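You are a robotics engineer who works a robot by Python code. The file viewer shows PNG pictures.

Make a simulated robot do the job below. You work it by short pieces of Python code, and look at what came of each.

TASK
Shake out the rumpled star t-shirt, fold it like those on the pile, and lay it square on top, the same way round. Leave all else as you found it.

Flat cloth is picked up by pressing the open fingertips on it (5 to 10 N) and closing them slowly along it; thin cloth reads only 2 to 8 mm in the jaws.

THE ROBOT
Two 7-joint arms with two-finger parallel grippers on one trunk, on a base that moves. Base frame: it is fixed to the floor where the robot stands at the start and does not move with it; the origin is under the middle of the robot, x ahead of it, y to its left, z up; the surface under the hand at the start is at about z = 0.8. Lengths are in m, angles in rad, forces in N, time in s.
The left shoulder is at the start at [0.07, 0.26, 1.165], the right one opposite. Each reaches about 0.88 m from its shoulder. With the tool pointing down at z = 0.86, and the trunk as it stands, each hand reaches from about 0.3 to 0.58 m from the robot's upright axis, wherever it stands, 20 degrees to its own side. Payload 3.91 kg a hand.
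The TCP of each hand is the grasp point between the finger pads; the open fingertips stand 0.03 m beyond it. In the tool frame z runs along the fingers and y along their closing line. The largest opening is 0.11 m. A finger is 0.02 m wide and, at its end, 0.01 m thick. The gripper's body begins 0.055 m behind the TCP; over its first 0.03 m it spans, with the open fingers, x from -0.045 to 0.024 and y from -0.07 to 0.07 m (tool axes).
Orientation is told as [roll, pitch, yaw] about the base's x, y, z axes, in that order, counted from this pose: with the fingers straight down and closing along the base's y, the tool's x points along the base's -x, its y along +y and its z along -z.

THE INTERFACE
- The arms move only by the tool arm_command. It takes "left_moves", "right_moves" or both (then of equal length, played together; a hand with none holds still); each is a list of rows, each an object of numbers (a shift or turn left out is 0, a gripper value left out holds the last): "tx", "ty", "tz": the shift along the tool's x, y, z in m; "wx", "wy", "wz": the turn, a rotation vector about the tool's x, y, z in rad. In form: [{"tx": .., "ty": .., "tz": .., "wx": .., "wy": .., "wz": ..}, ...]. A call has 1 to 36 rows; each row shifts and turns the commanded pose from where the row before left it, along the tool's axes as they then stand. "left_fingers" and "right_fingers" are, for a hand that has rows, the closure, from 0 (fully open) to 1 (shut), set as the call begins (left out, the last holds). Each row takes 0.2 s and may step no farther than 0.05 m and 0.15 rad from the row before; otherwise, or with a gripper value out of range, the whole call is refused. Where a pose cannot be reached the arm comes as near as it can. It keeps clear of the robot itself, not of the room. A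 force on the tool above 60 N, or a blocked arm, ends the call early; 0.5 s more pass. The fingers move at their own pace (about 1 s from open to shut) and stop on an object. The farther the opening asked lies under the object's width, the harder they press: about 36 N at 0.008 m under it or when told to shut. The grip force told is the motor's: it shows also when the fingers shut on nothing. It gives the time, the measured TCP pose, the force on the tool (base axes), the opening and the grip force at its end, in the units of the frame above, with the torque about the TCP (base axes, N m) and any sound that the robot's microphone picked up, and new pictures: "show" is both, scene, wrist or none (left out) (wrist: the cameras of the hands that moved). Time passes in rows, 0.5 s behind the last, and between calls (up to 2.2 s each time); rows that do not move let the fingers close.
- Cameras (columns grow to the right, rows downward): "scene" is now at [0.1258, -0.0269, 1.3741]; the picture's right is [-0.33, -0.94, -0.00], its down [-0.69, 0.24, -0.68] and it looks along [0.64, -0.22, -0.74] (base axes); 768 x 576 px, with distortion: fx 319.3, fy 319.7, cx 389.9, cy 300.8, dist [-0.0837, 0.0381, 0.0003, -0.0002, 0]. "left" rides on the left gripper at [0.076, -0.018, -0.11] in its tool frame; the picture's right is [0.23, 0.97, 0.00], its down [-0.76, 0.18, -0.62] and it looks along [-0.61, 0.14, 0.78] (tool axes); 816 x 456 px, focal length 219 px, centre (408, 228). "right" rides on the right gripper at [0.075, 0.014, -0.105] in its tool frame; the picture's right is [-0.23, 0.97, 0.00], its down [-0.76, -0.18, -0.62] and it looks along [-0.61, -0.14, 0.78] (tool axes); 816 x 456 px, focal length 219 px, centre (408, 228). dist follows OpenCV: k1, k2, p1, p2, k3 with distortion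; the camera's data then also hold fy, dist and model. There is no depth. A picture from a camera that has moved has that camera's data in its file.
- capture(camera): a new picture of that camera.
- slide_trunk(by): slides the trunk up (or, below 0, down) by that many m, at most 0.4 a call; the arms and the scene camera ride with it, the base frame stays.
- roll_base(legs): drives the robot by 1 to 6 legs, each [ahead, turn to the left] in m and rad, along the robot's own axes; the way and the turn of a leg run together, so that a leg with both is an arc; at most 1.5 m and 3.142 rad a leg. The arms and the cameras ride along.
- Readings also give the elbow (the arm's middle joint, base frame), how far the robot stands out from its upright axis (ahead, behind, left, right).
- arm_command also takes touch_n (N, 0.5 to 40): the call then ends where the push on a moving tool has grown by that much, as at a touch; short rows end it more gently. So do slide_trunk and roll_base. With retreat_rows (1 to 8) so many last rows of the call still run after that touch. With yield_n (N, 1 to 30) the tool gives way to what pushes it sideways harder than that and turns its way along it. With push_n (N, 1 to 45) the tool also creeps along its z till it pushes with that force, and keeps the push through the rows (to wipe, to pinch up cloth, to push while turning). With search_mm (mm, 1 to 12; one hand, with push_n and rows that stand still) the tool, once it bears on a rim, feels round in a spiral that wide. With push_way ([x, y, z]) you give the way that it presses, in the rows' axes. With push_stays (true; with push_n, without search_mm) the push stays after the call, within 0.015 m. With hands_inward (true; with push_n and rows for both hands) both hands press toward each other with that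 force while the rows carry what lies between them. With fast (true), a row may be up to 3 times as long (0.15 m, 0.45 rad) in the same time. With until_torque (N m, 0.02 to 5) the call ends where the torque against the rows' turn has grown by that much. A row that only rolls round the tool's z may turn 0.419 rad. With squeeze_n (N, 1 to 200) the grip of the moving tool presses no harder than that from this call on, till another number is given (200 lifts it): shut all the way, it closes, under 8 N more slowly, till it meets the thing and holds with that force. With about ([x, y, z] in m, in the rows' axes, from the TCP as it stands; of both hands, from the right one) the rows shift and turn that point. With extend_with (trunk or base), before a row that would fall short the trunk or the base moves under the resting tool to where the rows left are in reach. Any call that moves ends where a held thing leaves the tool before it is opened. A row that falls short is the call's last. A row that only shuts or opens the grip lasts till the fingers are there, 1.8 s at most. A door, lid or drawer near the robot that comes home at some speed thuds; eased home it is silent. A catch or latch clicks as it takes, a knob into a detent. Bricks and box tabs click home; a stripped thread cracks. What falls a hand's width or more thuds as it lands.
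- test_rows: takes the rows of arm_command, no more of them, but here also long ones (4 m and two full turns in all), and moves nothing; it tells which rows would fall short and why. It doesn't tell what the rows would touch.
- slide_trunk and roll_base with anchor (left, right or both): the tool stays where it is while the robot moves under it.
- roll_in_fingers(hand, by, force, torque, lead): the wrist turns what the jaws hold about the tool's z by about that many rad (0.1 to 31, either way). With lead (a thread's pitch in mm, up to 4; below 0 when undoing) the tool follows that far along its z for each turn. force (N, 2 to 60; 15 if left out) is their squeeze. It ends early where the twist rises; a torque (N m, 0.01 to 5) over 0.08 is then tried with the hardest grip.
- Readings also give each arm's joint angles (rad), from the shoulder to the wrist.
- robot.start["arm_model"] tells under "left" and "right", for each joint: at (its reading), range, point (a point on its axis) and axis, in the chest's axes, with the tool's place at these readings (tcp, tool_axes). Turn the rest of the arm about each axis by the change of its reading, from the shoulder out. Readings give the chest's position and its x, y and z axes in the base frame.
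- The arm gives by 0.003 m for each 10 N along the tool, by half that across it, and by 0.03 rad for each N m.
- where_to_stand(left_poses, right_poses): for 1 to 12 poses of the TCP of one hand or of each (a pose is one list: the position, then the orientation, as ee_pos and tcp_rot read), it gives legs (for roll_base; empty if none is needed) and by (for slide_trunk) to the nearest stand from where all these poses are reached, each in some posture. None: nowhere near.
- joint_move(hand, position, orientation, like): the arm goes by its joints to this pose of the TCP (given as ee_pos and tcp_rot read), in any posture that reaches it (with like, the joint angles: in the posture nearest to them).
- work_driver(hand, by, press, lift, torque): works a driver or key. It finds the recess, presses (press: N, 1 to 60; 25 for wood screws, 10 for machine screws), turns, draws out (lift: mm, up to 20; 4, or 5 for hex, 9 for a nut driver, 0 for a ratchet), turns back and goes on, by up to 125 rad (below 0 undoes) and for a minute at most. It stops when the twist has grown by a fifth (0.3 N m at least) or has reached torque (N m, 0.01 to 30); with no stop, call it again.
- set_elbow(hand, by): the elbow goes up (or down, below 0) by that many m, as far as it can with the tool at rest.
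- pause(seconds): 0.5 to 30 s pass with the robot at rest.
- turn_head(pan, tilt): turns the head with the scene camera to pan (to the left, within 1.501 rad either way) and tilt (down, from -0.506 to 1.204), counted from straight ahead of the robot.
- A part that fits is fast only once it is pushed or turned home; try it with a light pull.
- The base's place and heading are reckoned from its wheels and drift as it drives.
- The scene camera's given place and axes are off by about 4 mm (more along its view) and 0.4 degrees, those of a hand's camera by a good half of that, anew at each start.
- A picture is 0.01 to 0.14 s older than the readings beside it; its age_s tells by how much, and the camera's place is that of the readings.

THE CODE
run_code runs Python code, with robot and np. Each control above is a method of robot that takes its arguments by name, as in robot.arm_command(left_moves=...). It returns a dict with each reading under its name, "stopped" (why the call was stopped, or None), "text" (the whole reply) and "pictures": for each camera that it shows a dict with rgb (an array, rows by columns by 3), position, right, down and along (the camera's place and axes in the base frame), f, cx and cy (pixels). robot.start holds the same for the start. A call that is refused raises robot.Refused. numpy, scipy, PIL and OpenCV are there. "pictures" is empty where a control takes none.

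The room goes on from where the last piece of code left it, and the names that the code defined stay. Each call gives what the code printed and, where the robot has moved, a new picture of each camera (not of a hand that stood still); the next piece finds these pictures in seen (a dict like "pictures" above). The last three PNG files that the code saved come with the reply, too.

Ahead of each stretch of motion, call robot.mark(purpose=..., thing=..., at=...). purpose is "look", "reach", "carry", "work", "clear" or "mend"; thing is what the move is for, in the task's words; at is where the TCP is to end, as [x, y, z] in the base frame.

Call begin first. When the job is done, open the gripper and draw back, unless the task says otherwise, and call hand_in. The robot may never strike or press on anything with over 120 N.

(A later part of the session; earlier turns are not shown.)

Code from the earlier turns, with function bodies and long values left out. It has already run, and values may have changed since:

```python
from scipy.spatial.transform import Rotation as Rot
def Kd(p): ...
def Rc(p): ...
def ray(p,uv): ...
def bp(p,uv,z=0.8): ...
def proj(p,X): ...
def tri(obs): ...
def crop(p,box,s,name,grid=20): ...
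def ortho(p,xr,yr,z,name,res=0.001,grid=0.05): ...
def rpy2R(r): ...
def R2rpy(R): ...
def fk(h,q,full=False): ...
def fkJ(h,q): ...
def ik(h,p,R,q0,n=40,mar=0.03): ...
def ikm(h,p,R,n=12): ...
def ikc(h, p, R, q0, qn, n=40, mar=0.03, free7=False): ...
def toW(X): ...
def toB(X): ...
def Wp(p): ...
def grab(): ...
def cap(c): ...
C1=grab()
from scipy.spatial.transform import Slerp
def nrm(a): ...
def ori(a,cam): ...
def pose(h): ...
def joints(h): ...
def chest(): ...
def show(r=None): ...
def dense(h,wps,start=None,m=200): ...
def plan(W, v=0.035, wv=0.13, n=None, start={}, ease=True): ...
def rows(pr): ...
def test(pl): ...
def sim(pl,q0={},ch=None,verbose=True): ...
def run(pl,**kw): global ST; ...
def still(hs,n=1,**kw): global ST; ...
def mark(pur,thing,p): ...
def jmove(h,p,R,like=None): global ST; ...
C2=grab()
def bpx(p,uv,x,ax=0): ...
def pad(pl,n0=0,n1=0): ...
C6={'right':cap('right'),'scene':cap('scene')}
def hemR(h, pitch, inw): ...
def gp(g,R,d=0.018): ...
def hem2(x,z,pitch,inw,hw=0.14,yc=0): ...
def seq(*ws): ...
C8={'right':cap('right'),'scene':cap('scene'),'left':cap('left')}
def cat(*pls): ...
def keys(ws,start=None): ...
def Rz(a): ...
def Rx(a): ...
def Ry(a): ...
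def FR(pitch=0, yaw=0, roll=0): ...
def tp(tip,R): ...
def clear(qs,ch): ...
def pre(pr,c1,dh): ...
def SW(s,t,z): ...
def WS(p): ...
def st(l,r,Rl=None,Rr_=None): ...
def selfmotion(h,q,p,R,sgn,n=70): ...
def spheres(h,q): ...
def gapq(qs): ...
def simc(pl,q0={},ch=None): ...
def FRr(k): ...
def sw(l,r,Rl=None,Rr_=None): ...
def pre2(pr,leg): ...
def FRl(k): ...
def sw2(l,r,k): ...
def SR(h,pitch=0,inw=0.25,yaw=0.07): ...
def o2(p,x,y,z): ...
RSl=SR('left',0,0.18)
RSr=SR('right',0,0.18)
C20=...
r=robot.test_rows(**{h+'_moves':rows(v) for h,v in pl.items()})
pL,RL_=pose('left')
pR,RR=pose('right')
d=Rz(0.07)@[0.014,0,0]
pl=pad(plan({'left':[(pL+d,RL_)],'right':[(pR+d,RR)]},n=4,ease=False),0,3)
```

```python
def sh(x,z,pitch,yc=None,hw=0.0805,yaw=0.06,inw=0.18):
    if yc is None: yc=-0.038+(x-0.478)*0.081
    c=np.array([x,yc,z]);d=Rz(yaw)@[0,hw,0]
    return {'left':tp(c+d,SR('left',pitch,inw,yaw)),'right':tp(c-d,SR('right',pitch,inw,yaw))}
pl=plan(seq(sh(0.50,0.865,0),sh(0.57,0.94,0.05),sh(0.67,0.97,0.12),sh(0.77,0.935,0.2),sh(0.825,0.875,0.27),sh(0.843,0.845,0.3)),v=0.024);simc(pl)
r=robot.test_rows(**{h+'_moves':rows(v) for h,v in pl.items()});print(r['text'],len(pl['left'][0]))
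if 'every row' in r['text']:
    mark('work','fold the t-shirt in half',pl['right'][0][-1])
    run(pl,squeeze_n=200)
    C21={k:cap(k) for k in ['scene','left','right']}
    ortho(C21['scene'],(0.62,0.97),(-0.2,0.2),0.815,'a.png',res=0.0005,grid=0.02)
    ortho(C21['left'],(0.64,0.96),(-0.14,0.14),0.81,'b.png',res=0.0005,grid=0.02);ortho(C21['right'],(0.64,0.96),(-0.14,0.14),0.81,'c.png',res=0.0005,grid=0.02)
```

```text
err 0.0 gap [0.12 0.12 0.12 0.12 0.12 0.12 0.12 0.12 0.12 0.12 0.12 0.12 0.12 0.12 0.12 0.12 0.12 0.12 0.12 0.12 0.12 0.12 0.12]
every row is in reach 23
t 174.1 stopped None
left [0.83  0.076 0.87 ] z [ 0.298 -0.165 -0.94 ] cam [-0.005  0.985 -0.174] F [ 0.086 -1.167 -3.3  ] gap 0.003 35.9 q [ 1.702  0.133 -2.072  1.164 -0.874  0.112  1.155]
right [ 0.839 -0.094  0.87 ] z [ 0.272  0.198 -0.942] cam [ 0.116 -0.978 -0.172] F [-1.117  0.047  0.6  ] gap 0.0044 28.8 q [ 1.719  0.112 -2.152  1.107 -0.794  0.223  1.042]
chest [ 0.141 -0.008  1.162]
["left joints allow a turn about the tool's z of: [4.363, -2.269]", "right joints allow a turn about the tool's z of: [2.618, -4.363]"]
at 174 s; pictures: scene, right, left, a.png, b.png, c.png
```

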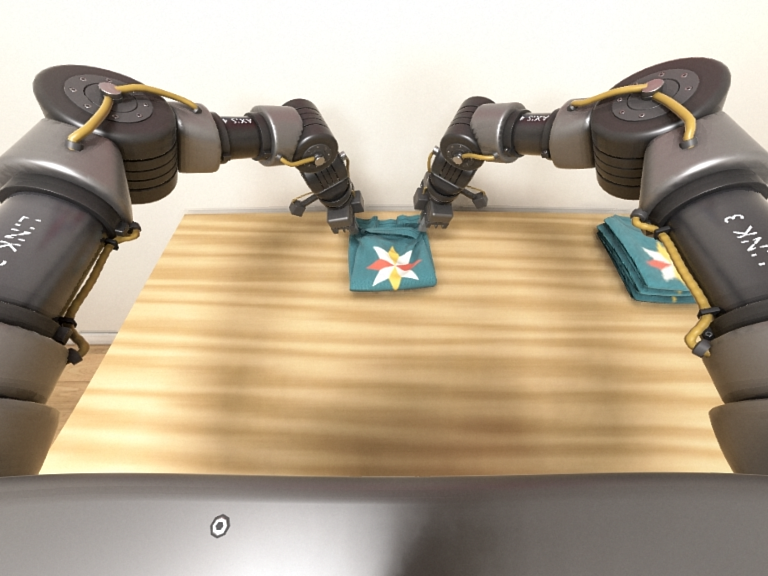

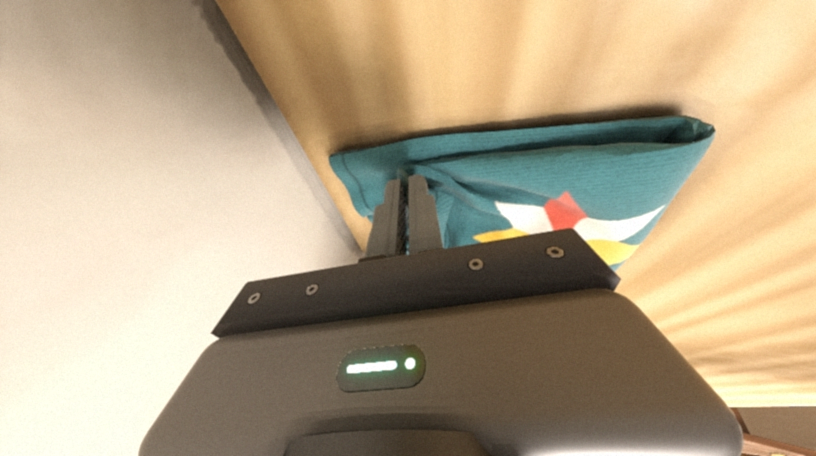

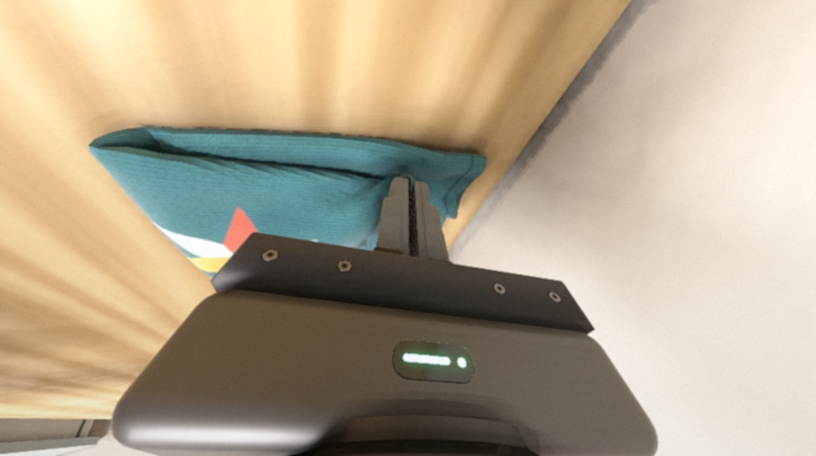

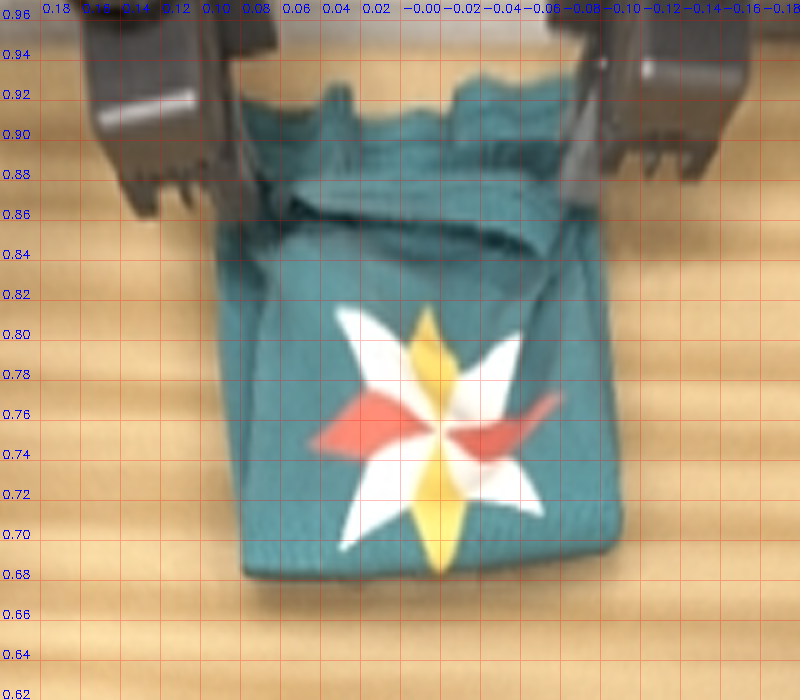

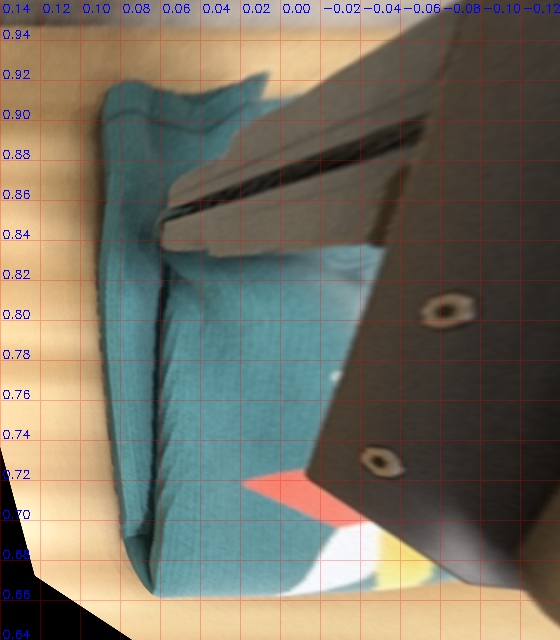

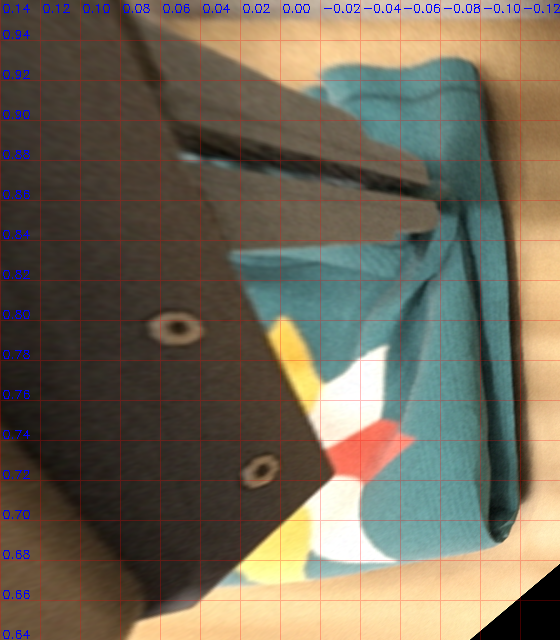

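```python
pl=plan(seq(sh(0.858,0.838,0.27,yc=-0.006,hw=0.082,inw=0.22),sh(0.864,0.828,0.25,yc=-0.005,hw=0.083,inw=0.25)),v=0.008,ease=False);print(simc(pl))
r=robot.test_rows(**{h+'_moves':rows(v) for h,v in pl.items()});print(r['text'],len(pl['left'][0]))
if 'every row' in r['text']:
    mark('work','fold the t-shirt in half',pl['right'][0][-1])
    run(pl)
    C21={k:cap(k) for k in ['scene','left','right']}
    ortho(C21['scene'],(0.62,0.97),(-0.2,0.2),0.815,'a.png',res=0.0005,grid=0.02)
    crop(C21['left'],(60,100,520,290),3,'b.png');crop(C21['right'],(300,90,760,290),3,'c.png')
```

```text
err 0.0 gap [0.12 0.12 0.13 0.13 0.14]
{'left': array([ 1.55 ,  0.142, -1.795,  0.905, -1.025,  0.103,  0.847]), 'right': array([ 1.55 ,  0.076, -1.84 ,  0.746, -1.013,  0.231,  0.673])}
every row is in reach 5
t 175.5 stopped None
left [0.851 0.085 0.856] z [ 0.257 -0.234 -0.938] cam [ 0.002  0.97  -0.242] F [-0.074 -1.787 -3.2  ] gap 0.003 36.4 q [ 1.648  0.126 -2.079  0.995 -0.822  0.25   1.049]
right [ 0.862 -0.096  0.856] z [ 0.229  0.26  -0.938] cam [ 0.118 -0.964 -0.239] F [-1.18   0.676  1.3  ] gap 0.0044 28.9 q [ 1.653  0.068 -2.173  0.883 -0.754  0.389  0.949]
chest [ 0.142 -0.008  1.162]
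["left joints allow a turn about the tool's z of: [4.363, -5.585]", "right joints allow a turn about the tool's z of: [5.76, -4.189]"]
at 176 s; pictures: scene, right, left, a.png, b.png, c.png
```

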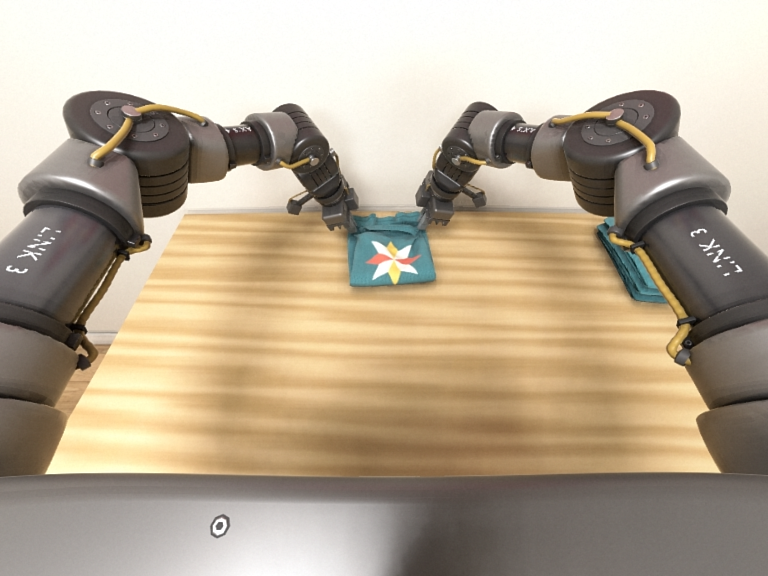

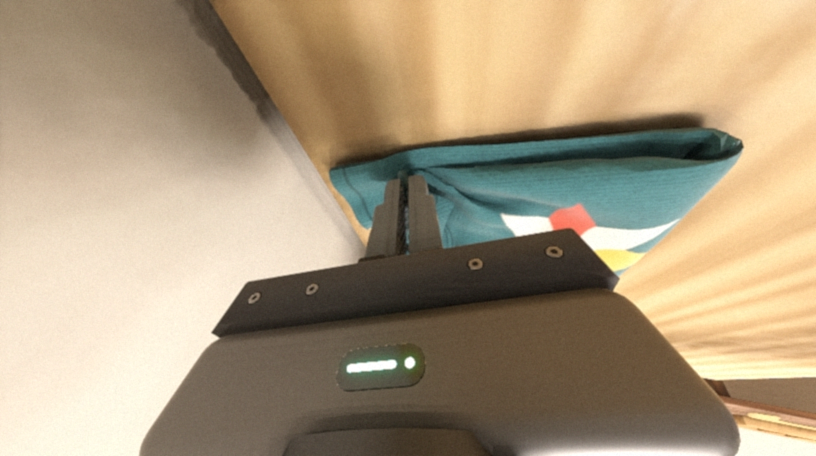

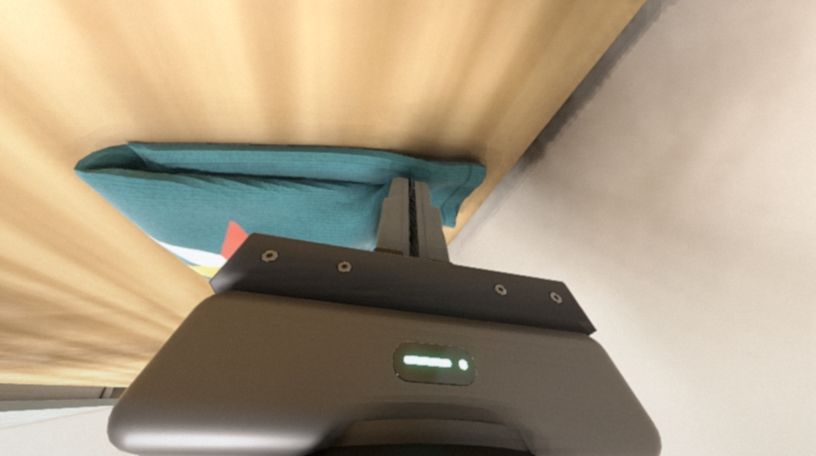

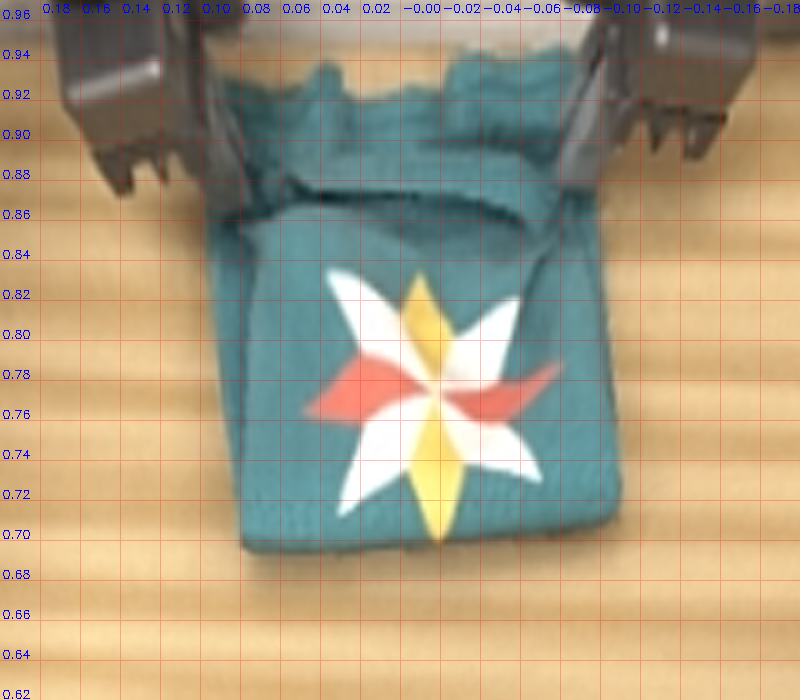

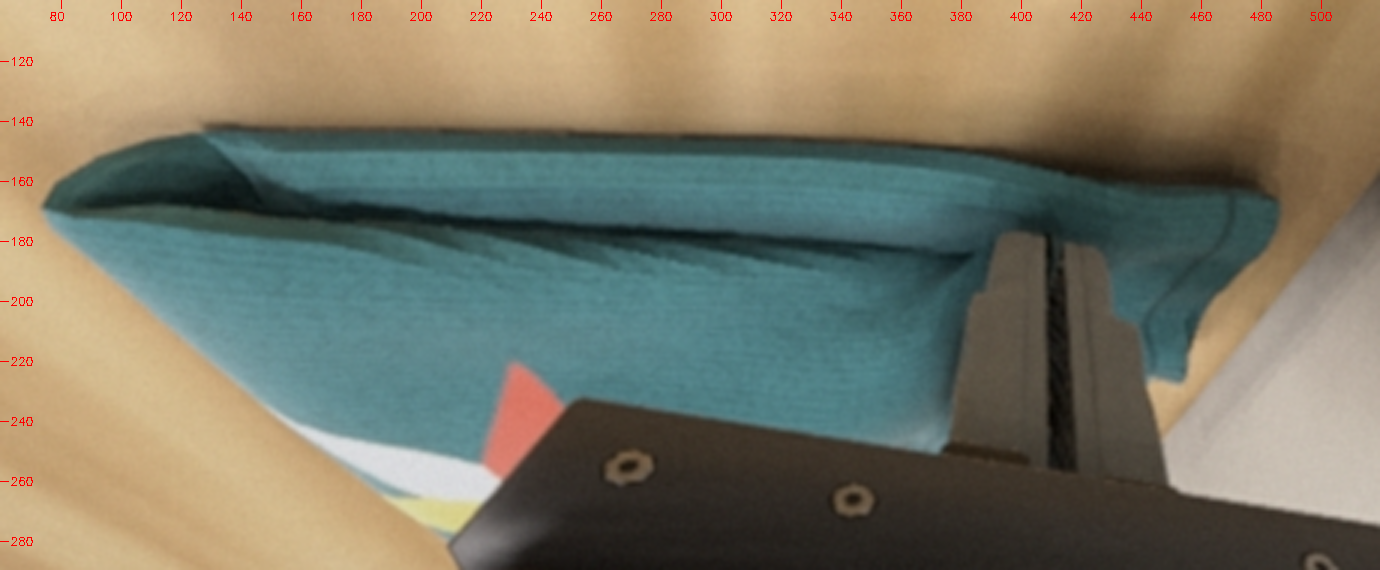

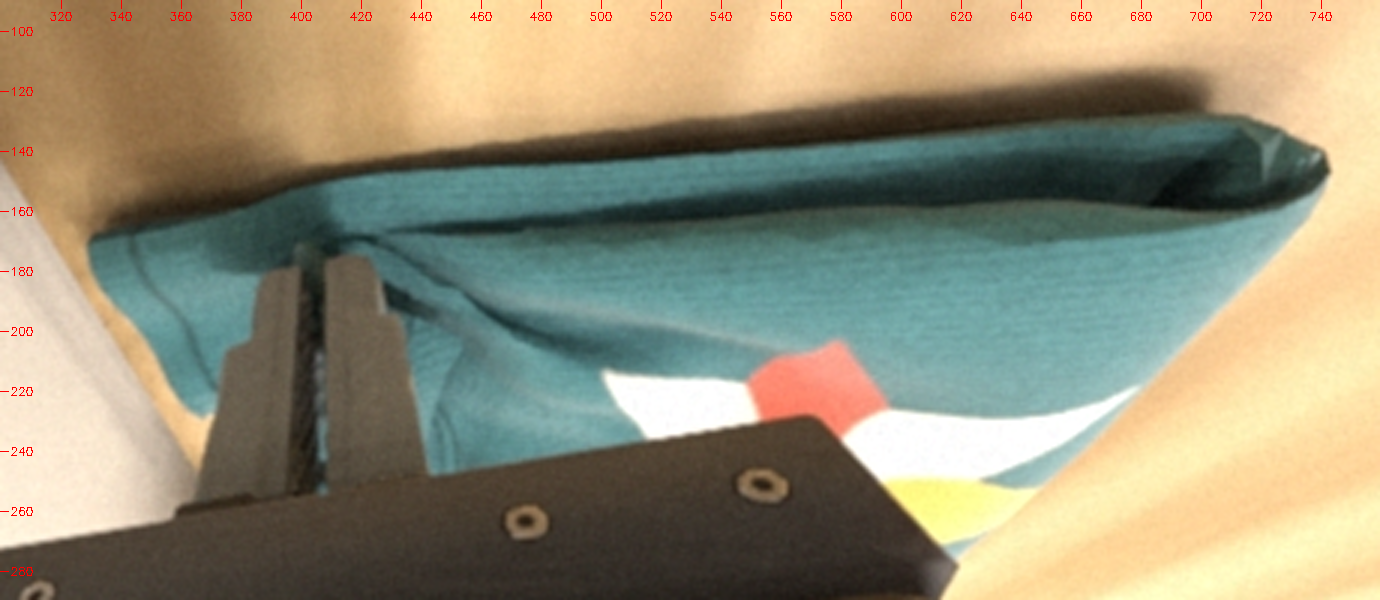

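```python
def sd(xl,yl,xr,yr,z,pitch=0.5,ro=0.12,yaw=0.07):
    return {'left':tp((xl,yl,z),FR(pitch,yaw,-ro)),'right':tp((xr,yr,z),FR(pitch,yaw,ro))}
p1=plan(seq(sh(0.882,0.833,0.3,yc=-0.004,hw=0.083,inw=0.25),sh(0.905,0.838,0.38,yc=-0.002,hw=0.083,inw=0.25)),v=0.011,ease=False)
e1={h:(p1[h][0][-1],p1[h][1][-1]) for h in p1}
p2=plan(seq(sh(0.905,0.875,0.42,yc=-0.002,hw=0.095,inw=0.25),sd(0.88,0.11,0.89,-0.11,0.895)),v=0.025,wv=0.14,start=e1)
pl=pad(cat(p1,p2),2,0);print(simc(pl))
r=robot.test_rows(**{h+'_moves':rows(v) for h,v in pl.items()});print(r['text'],len(pl['left'][0]))
# how far forward do hand bodies and cameras get
for h in pl:
    print(h,max((p+R@np.array(d))[0] for p,R in zip(*pl[h]) for d in [(0.1,0.03,-0.11),(0.1,-0.03,-0.11),(0.024,0.07,-0.055),(0.024,-0.07,-0.055),(-0.045,0.07,-0.055),(-0.045,-0.07,-0.055)]))
print(tri([(C21['left'],(545,130)),(C21['left'],(545,130))]) if False else bp(C21['left'],[(560,105),(600,52)],0.8))
```

```text
err 0.0 gap [0.14 0.14 0.14 0.14 0.14 0.14 0.14 0.15 0.16 0.16 0.15 0.14 0.13 0.12 0.11 0.1  0.1  0.09 0.09 0.08 0.08]
{'left': array([ 1.657,  0.227, -1.783,  1.176, -1.069, -0.221, -0.531]), 'right': array([ 1.636,  0.207, -1.753,  1.095, -1.027, -0.161, -0.726])}
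every row is in reach 21
left 0.933962451427126
right 0.9492272768426027
[[0.958 0.144 0.8  ]
 [0.956 0.176 0.8  ]]
at 176 s; pictures: scene
```

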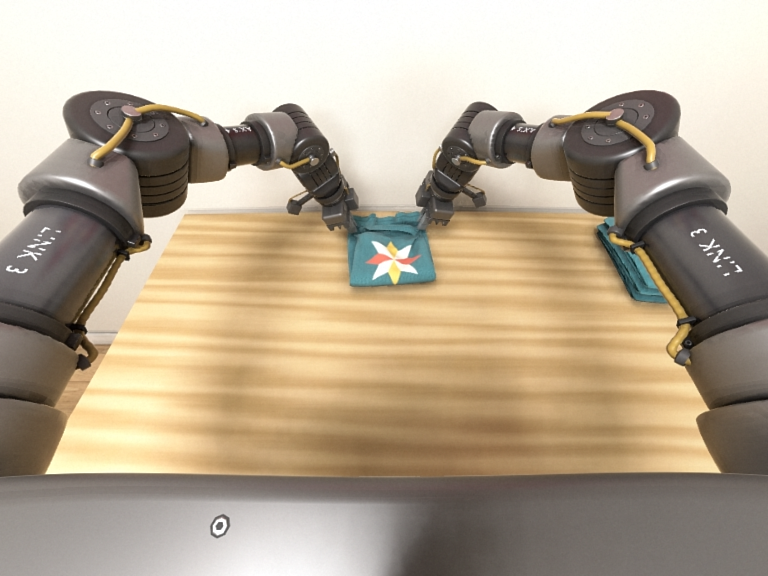

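```python
p1=plan(seq(sh(0.882,0.833,0.34,yc=-0.004,hw=0.083,inw=0.25),sh(0.902,0.839,0.45,yc=-0.002,hw=0.083,inw=0.25)),v=0.011,ease=False)
e1={h:(p1[h][0][-1],p1[h][1][-1]) for h in p1}
p2=plan(seq(sh(0.90,0.877,0.5,yc=-0.002,hw=0.095,inw=0.25),sd(0.875,0.11,0.885,-0.11,0.895)),v=0.025,wv=0.14,start=e1)
pl=pad(cat(p1,p2),2,0)
r=robot.test_rows(**{h+'_moves':rows(v) for h,v in pl.items()});print(r['text'],len(pl['left'][0]))
if 'every row' in r['text']:
    mark('clear','shoulders of the t-shirt',pl['right'][0][-1])
    run(pl,left_fingers=0.73,right_fingers=0.73)
    C22={k:cap(k) for k in ['scene','left','right']}
    ortho(C22['scene'],(0.62,0.97),(-0.2,0.2),0.82,'a.png',res=0.0005,grid=0.02)
    ortho(C22['left'],(0.66,0.97),(-0.14,0.14),0.815,'b.png',res=0.0004,grid=0.02);ortho(C22['right'],(0.66,0.97),(-0.14,0.14),0.815,'c.png',res=0.0004,grid=0.02)
```

```text
every row is in reach 21
t 184.9 stopped None
left [0.861 0.112 0.921] z [ 0.485 -0.068 -0.872] cam [0.872 0.114 0.476] F [-0.182 -0.082 -0.2  ] gap 0.03 0.1 q [ 1.84   0.155 -2.206  1.274 -0.803 -0.021 -0.276]
right [ 0.871 -0.114  0.921] z [ 0.468  0.135 -0.873] cam [ 0.881 -0.001  0.472] F [-0.078 -0.802  0.7  ] gap 0.0293 0.0 q [ 1.834  0.129 -2.239  1.208 -0.716  0.066 -0.405]
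chest [ 0.141 -0.008  1.161]
["left joints allow a turn about the tool's z of: [2.967, -3.84]", "right joints allow a turn about the tool's z of: [6.283, -2.793]"]
at 185 s; pictures: scene, right, left, a.png, b.png, c.png
```

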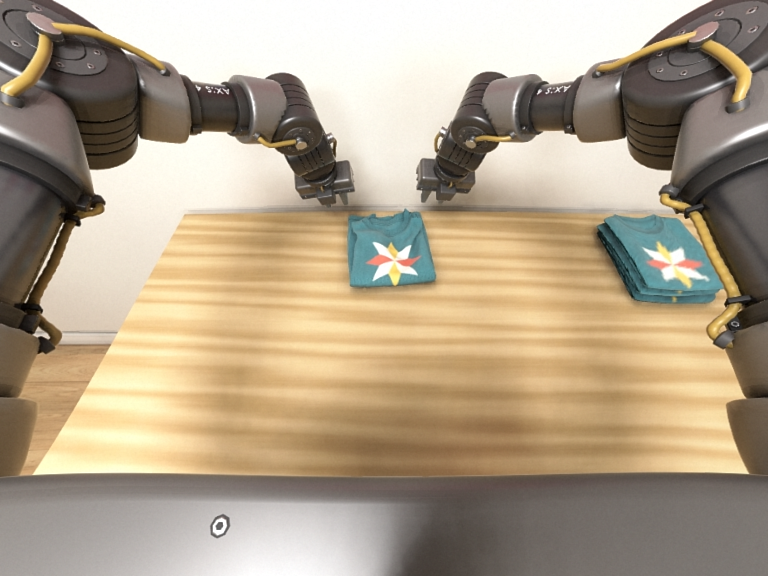

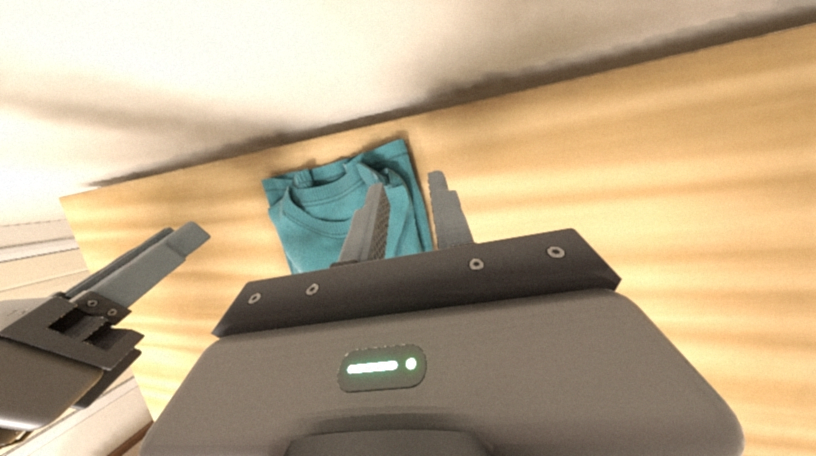

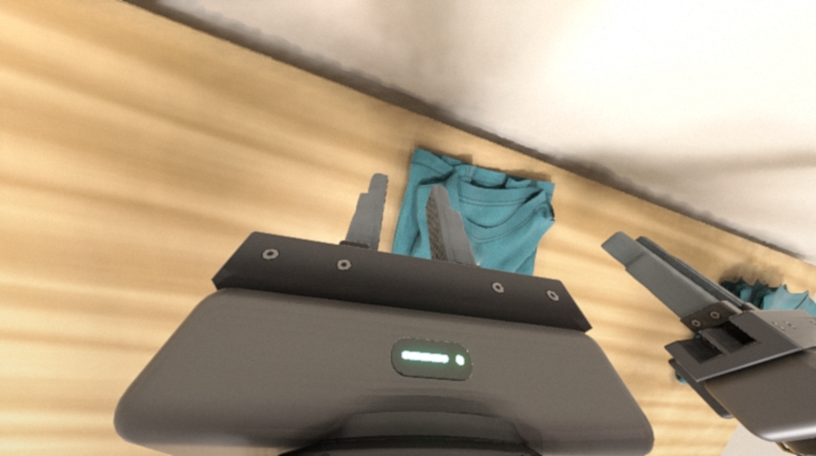

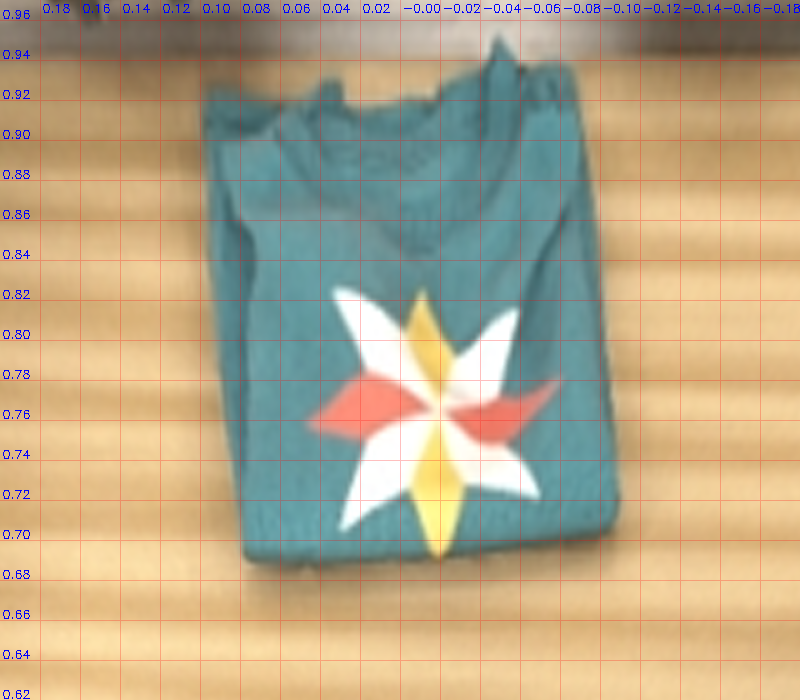

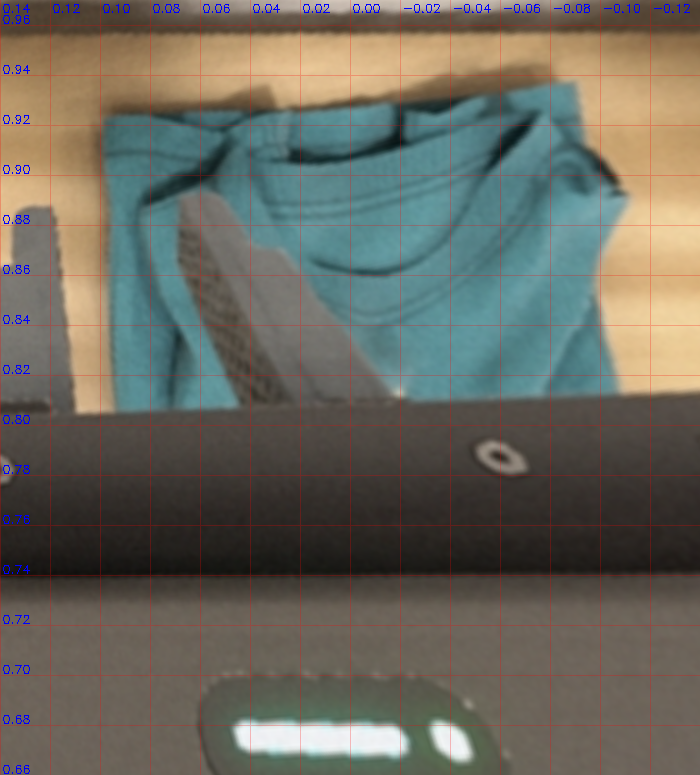

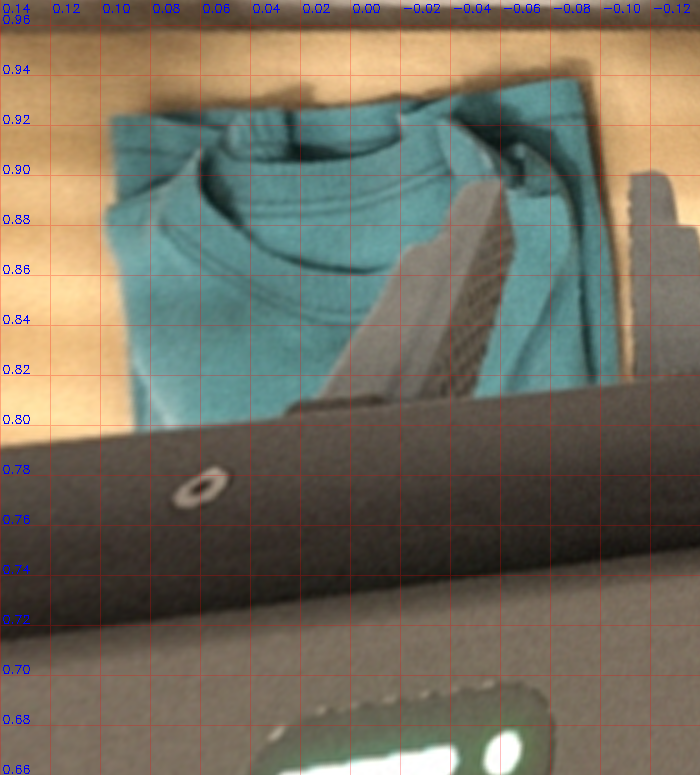

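```python
s,l,r_=C22['scene'],C22['left'],C22['right']
for nm,a,b in [('collar R pt',(0.925,-0.077),(0.923,-0.04)),('collar L pt',(0.917,0.048),(0.91,0.06)),('shoulder L',(0.888,0.084),(0.886,0.098)),('shoulder R',(0.892,-0.111),(0.892,-0.085)),('neck front',(0.861,-0.008),(0.861,-0.004)),('hem L',(0.924,0.099),(0.923,0.096)),('hem R',(0.937,-0.09),(0.938,-0.09))]:
    print(nm,tri([(l,o2(l,*a,0.815)),(r_,o2(r_,*b,0.815))]))
crop(s,(335,195,450,300),9,'a.png')
s0=C21['scene']
print('red L',tri([(s0,o2(s0,0.764,0.048,0.815)),(C21['left'],(231,220))]))
print('red R',tri([(s0,o2(s0,0.789,-0.081,0.815)),(C21['right'],(580,203))]))
print('white far R',tri([(s0,o2(s0,0.821,-0.06,0.815)),(C21['right'],(501,213))]))
print('white near R',tri([(s0,o2(s0,0.729,-0.071,0.815)),(C21['right'],(680,218))]))
crop(C20['left'],(0,60,260,400),3,'b.png');crop(C1['scene'],(560,440,768,540),5,'c.png')
```

```text
collar R pt (array([ 0.919, -0.052,  0.842]), [array([-0. ,  0.1]), array([-0. , -0.1])])
collar L pt (array([0.912, 0.052, 0.825]), [array([-0.8,  2.8]), array([-1.1, -2.6])])
shoulder L (array([0.887, 0.087, 0.826]), [array([-0.1,  0.6]), array([-0.2, -0.5])])
shoulder R (array([ 0.891, -0.09 ,  0.834]), [array([ 0.2, -0.5]), array([0.1, 0.6])])
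neck front (array([ 0.861, -0.006,  0.818]), [array([ 0. , -0.1]), array([0. , 0.1])])
hem L (array([0.924, 0.099, 0.813]), [array([-0.1,  0.5]), array([-0.2, -0.4])])
hem R (array([ 0.937, -0.09 ,  0.815]), [array([ 0.2, -0.4]), array([0.1, 0.5])])
red L (array([0.745, 0.047, 0.835]), [array([-0.3,  0.4]), array([1.4, 1.3])])
red R (array([ 0.768, -0.082,  0.832]), [array([1.5, 1.5]), array([-6.9,  6.3])])
white far R (array([ 0.807, -0.061,  0.824]), [array([0.9, 1.3]), array([-3.6,  3.9])])
white near R (array([ 0.713, -0.072,  0.831]), [array([1.3, 1. ]), array([-6.7,  4.3])])
at 185 s; pictures: a.png, b.png, c.png
```

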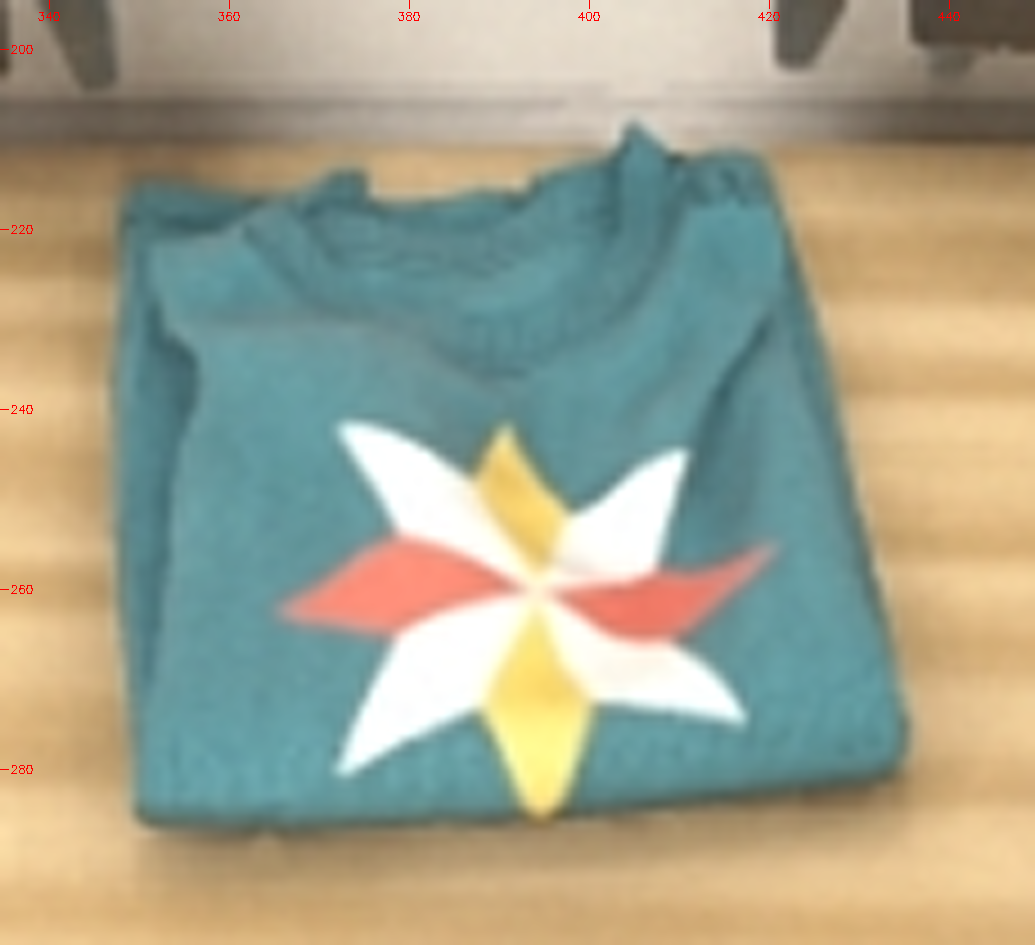

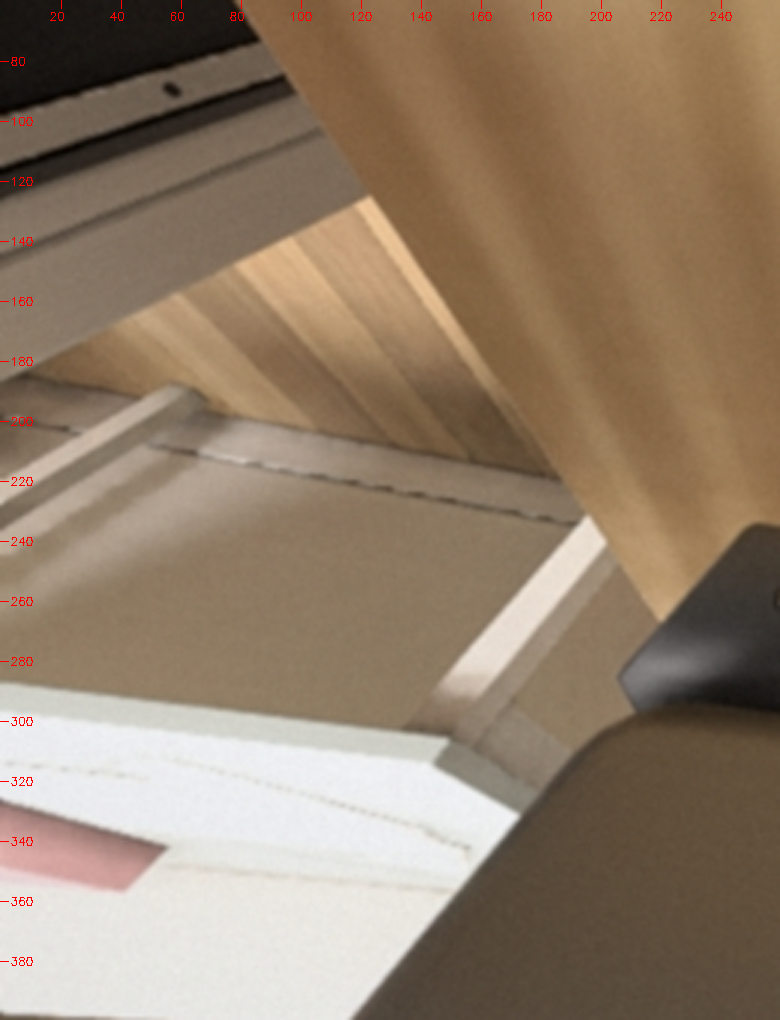

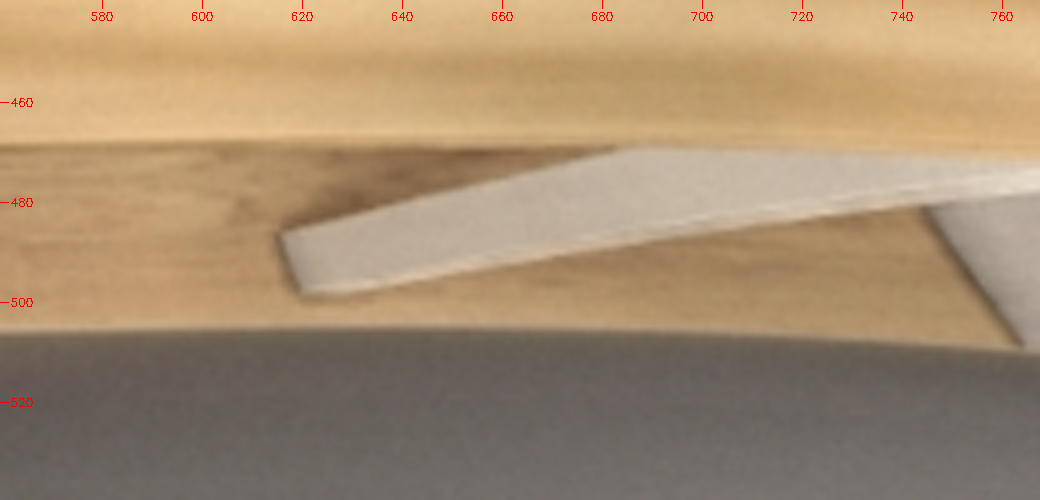

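```python
Rp=FR(0.25,0.07,0)
pl=plan({'left':[tp((0.815,0.05,0.885),FR(0.3,0.07,-0.03)),tp((0.80,0.033,0.845),Rp)]},v=0.025);simc(pl)
r=robot.test_rows(**{h+'_moves':rows(v) for h,v in pl.items()});print(r['text'],len(pl['left'][0]))
if 'every row' in r['text']:
    mark('work','pat the folded t-shirt flat',(0.795,0.033,0.84))
    run(pl)
    C23={k:cap(k) for k in ['scene','left','right']}
    crop(C23['left'],(250,60,570,260),4,'a.png')
    p2=plan({'left':[tp((0.80,0.033,0.806),Rp)]},n=8,ease=False)
    back=rows(plan({'left':[tp((0.80,0.033,0.866),Rp)]},n=3,ease=False,start={'left':tp((0.80,0.033,0.806),Rp)})['left'])
    ST=robot.arm_command(left_moves=rows(p2['left'])+back,touch_n=7,retreat_rows=3);show()
    C24={k:cap(k) for k in ['scene','left','right']}
    crop(C24['left'],(250,60,570,260),4,'b.png');ortho(C24['scene'],(0.62,0.97),(-0.2,0.2),0.82,'c.png',res=0.0005,grid=0.02)
```

```text
err 0.0 gap [0.08 0.07 0.05 0.04 0.03 0.02 0.02 0.02]
every row is in reach 8
t 186.7 stopped None
left [0.793 0.032 0.874] z [ 0.247  0.014 -0.969] cam [0.966 0.071 0.247] F [-0.082  0.182 -0.3  ] gap 0.03 0.0 q [ 1.77  -0.077 -2.18   1.147 -1.005  0.185 -0.206]
right [ 0.871 -0.114  0.921] z [ 0.467  0.136 -0.874] cam [ 0.882 -0.002  0.471] F [-0.251 -0.661  0.5  ] gap 0.0293 0.2 q [ 1.834  0.129 -2.239  1.208 -0.717  0.068 -0.403]
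chest [ 0.142 -0.008  1.161]
["left joints allow a turn about the tool's z of: [2.967, -3.491]"]
t 190.0 stopped None
left [0.793 0.032 0.883] z [ 0.247  0.022 -0.969] cam [0.966 0.067 0.248] F [ 0.264 -0.101 -0.1  ] gap 0.03 0.1 q [ 1.78  -0.079 -2.164  1.147 -1.031  0.188 -0.213]
right [ 0.871 -0.114  0.921] z [ 0.467  0.136 -0.874] cam [ 0.882 -0.002  0.471] F [-0.169 -0.843  0.5  ] gap 0.0293 0.0 q [ 1.834  0.129 -2.239  1.208 -0.717  0.068 -0.403]
chest [ 0.142 -0.008  1.161]
at 190 s; pictures: scene, left, a.png, b.png, c.png
```

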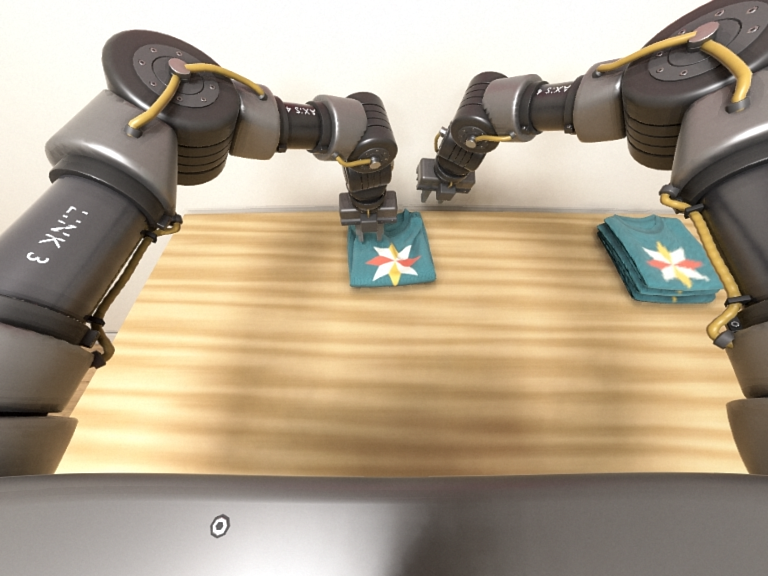

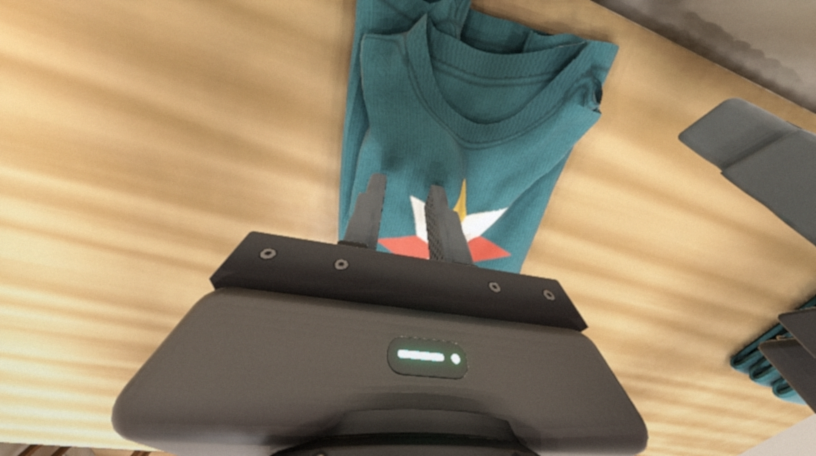

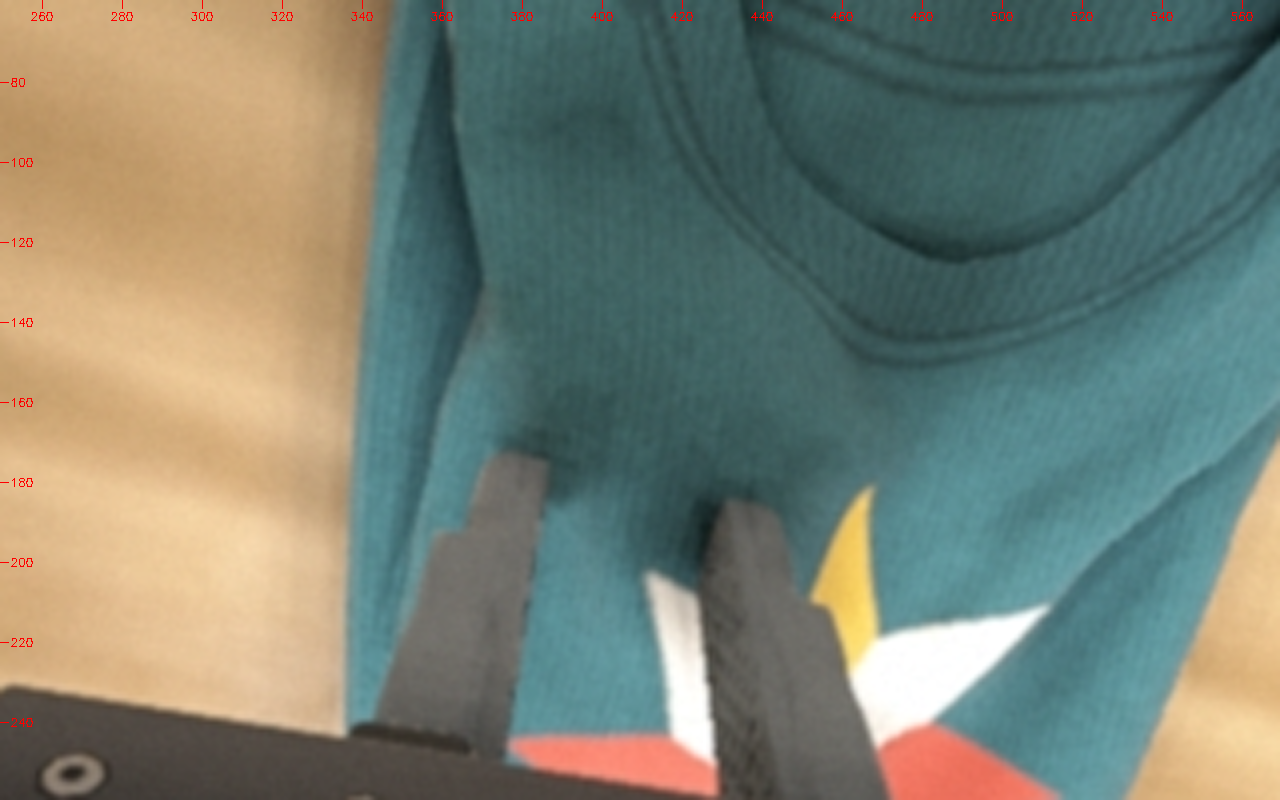

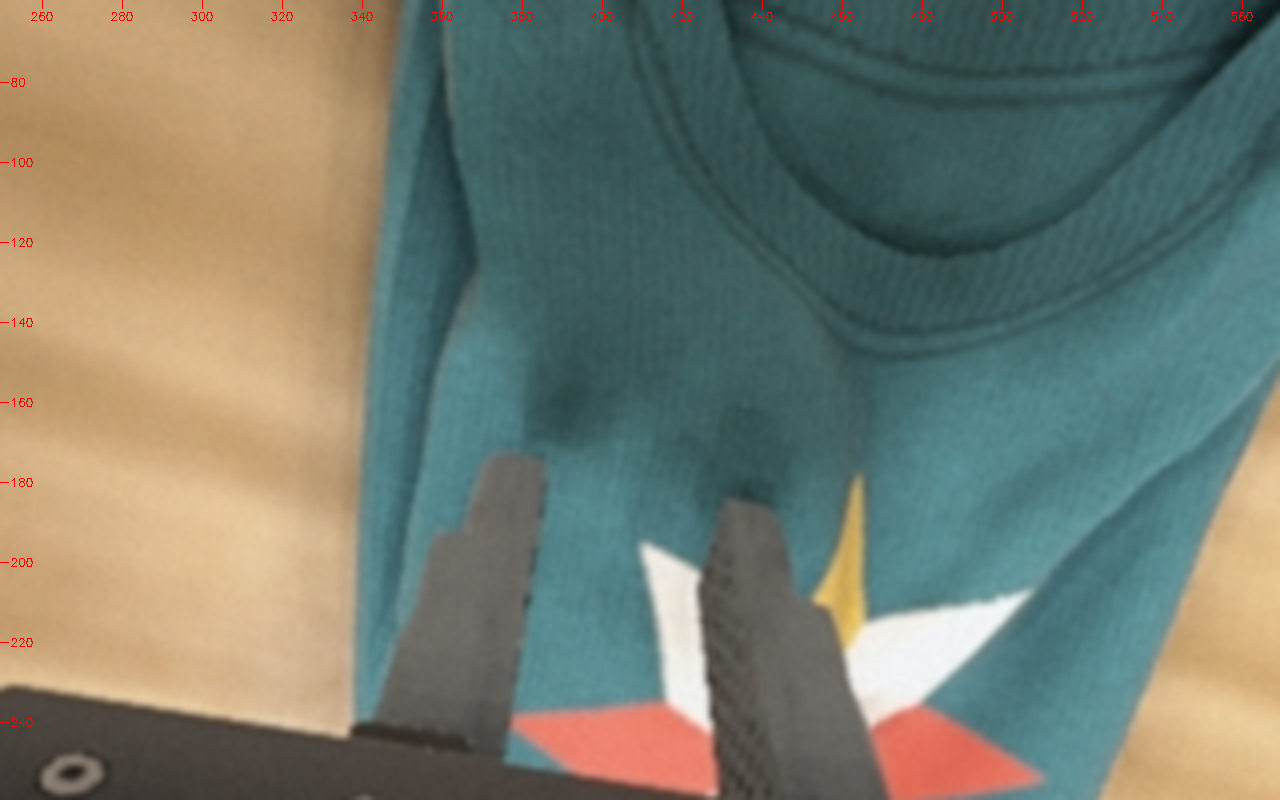

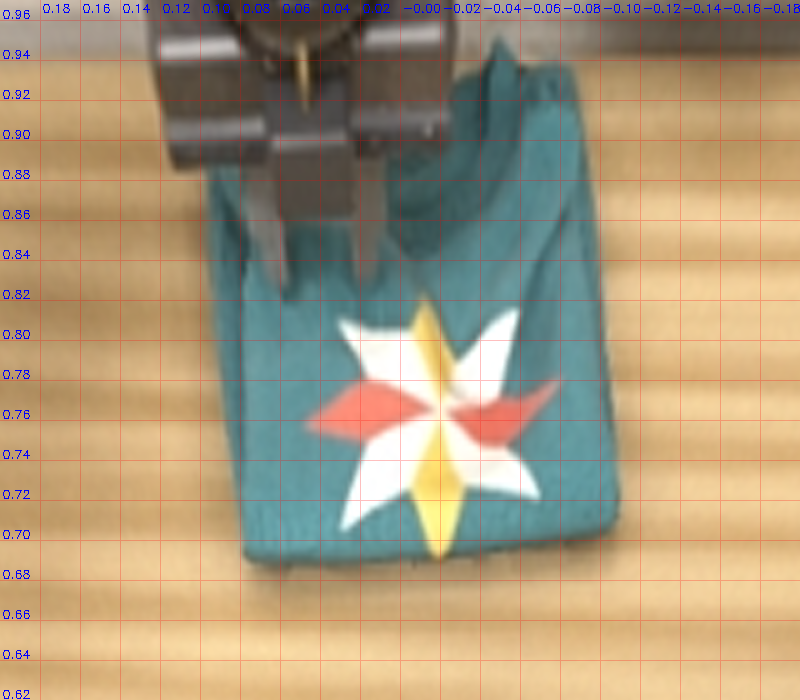

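```python
print('leg',bp(C1['scene'],[(615,486),(620,498),(630,498)],0.0))
print('other',bp(C1['scene'],[(745,481),(764,508)],0.0))
print('green corner',tri([(C2['left'],(698,259)),(C20['left'],(144,315))]))
print('green far corner',bp(C2['left'],[(679,176),(698,259)],0.75))
print('wall base',bp(C20['left'],[(70,197),(185,219)],0.0),bp(C2['left'],[(600,280),(757,395)],0.0))
print('left table',bp(C6['right'],[(202,203),(218,163)],0.75))
crop(C8['left'],(100,0,340,260),4,'a.png')
```

```text
leg [[ 0.3   -0.871  0.   ]
 [ 0.261 -0.872  0.   ]
 [ 0.26  -0.91   0.   ]]
other [[ 0.324 -1.375  0.   ]
 [ 0.244 -1.373  0.   ]]
green corner (array([-0.055, -0.607,  0.809]), [array([0.1, 0.2]), array([0.3, 0.2])])
green far corner [[-0.145 -1.631  0.75 ]
 [-0.138 -0.756  0.75 ]]
wall base [[-1.405 -1.389  0.   ]
 [-0.762 -1.38  -0.   ]] [[-0.362 -1.397  0.   ]
 [-1.356 -1.338  0.   ]]
left table [[-0.232  1.164  0.75 ]
 [-0.241  1.832  0.75 ]]
at 190 s; pictures: a.png
```

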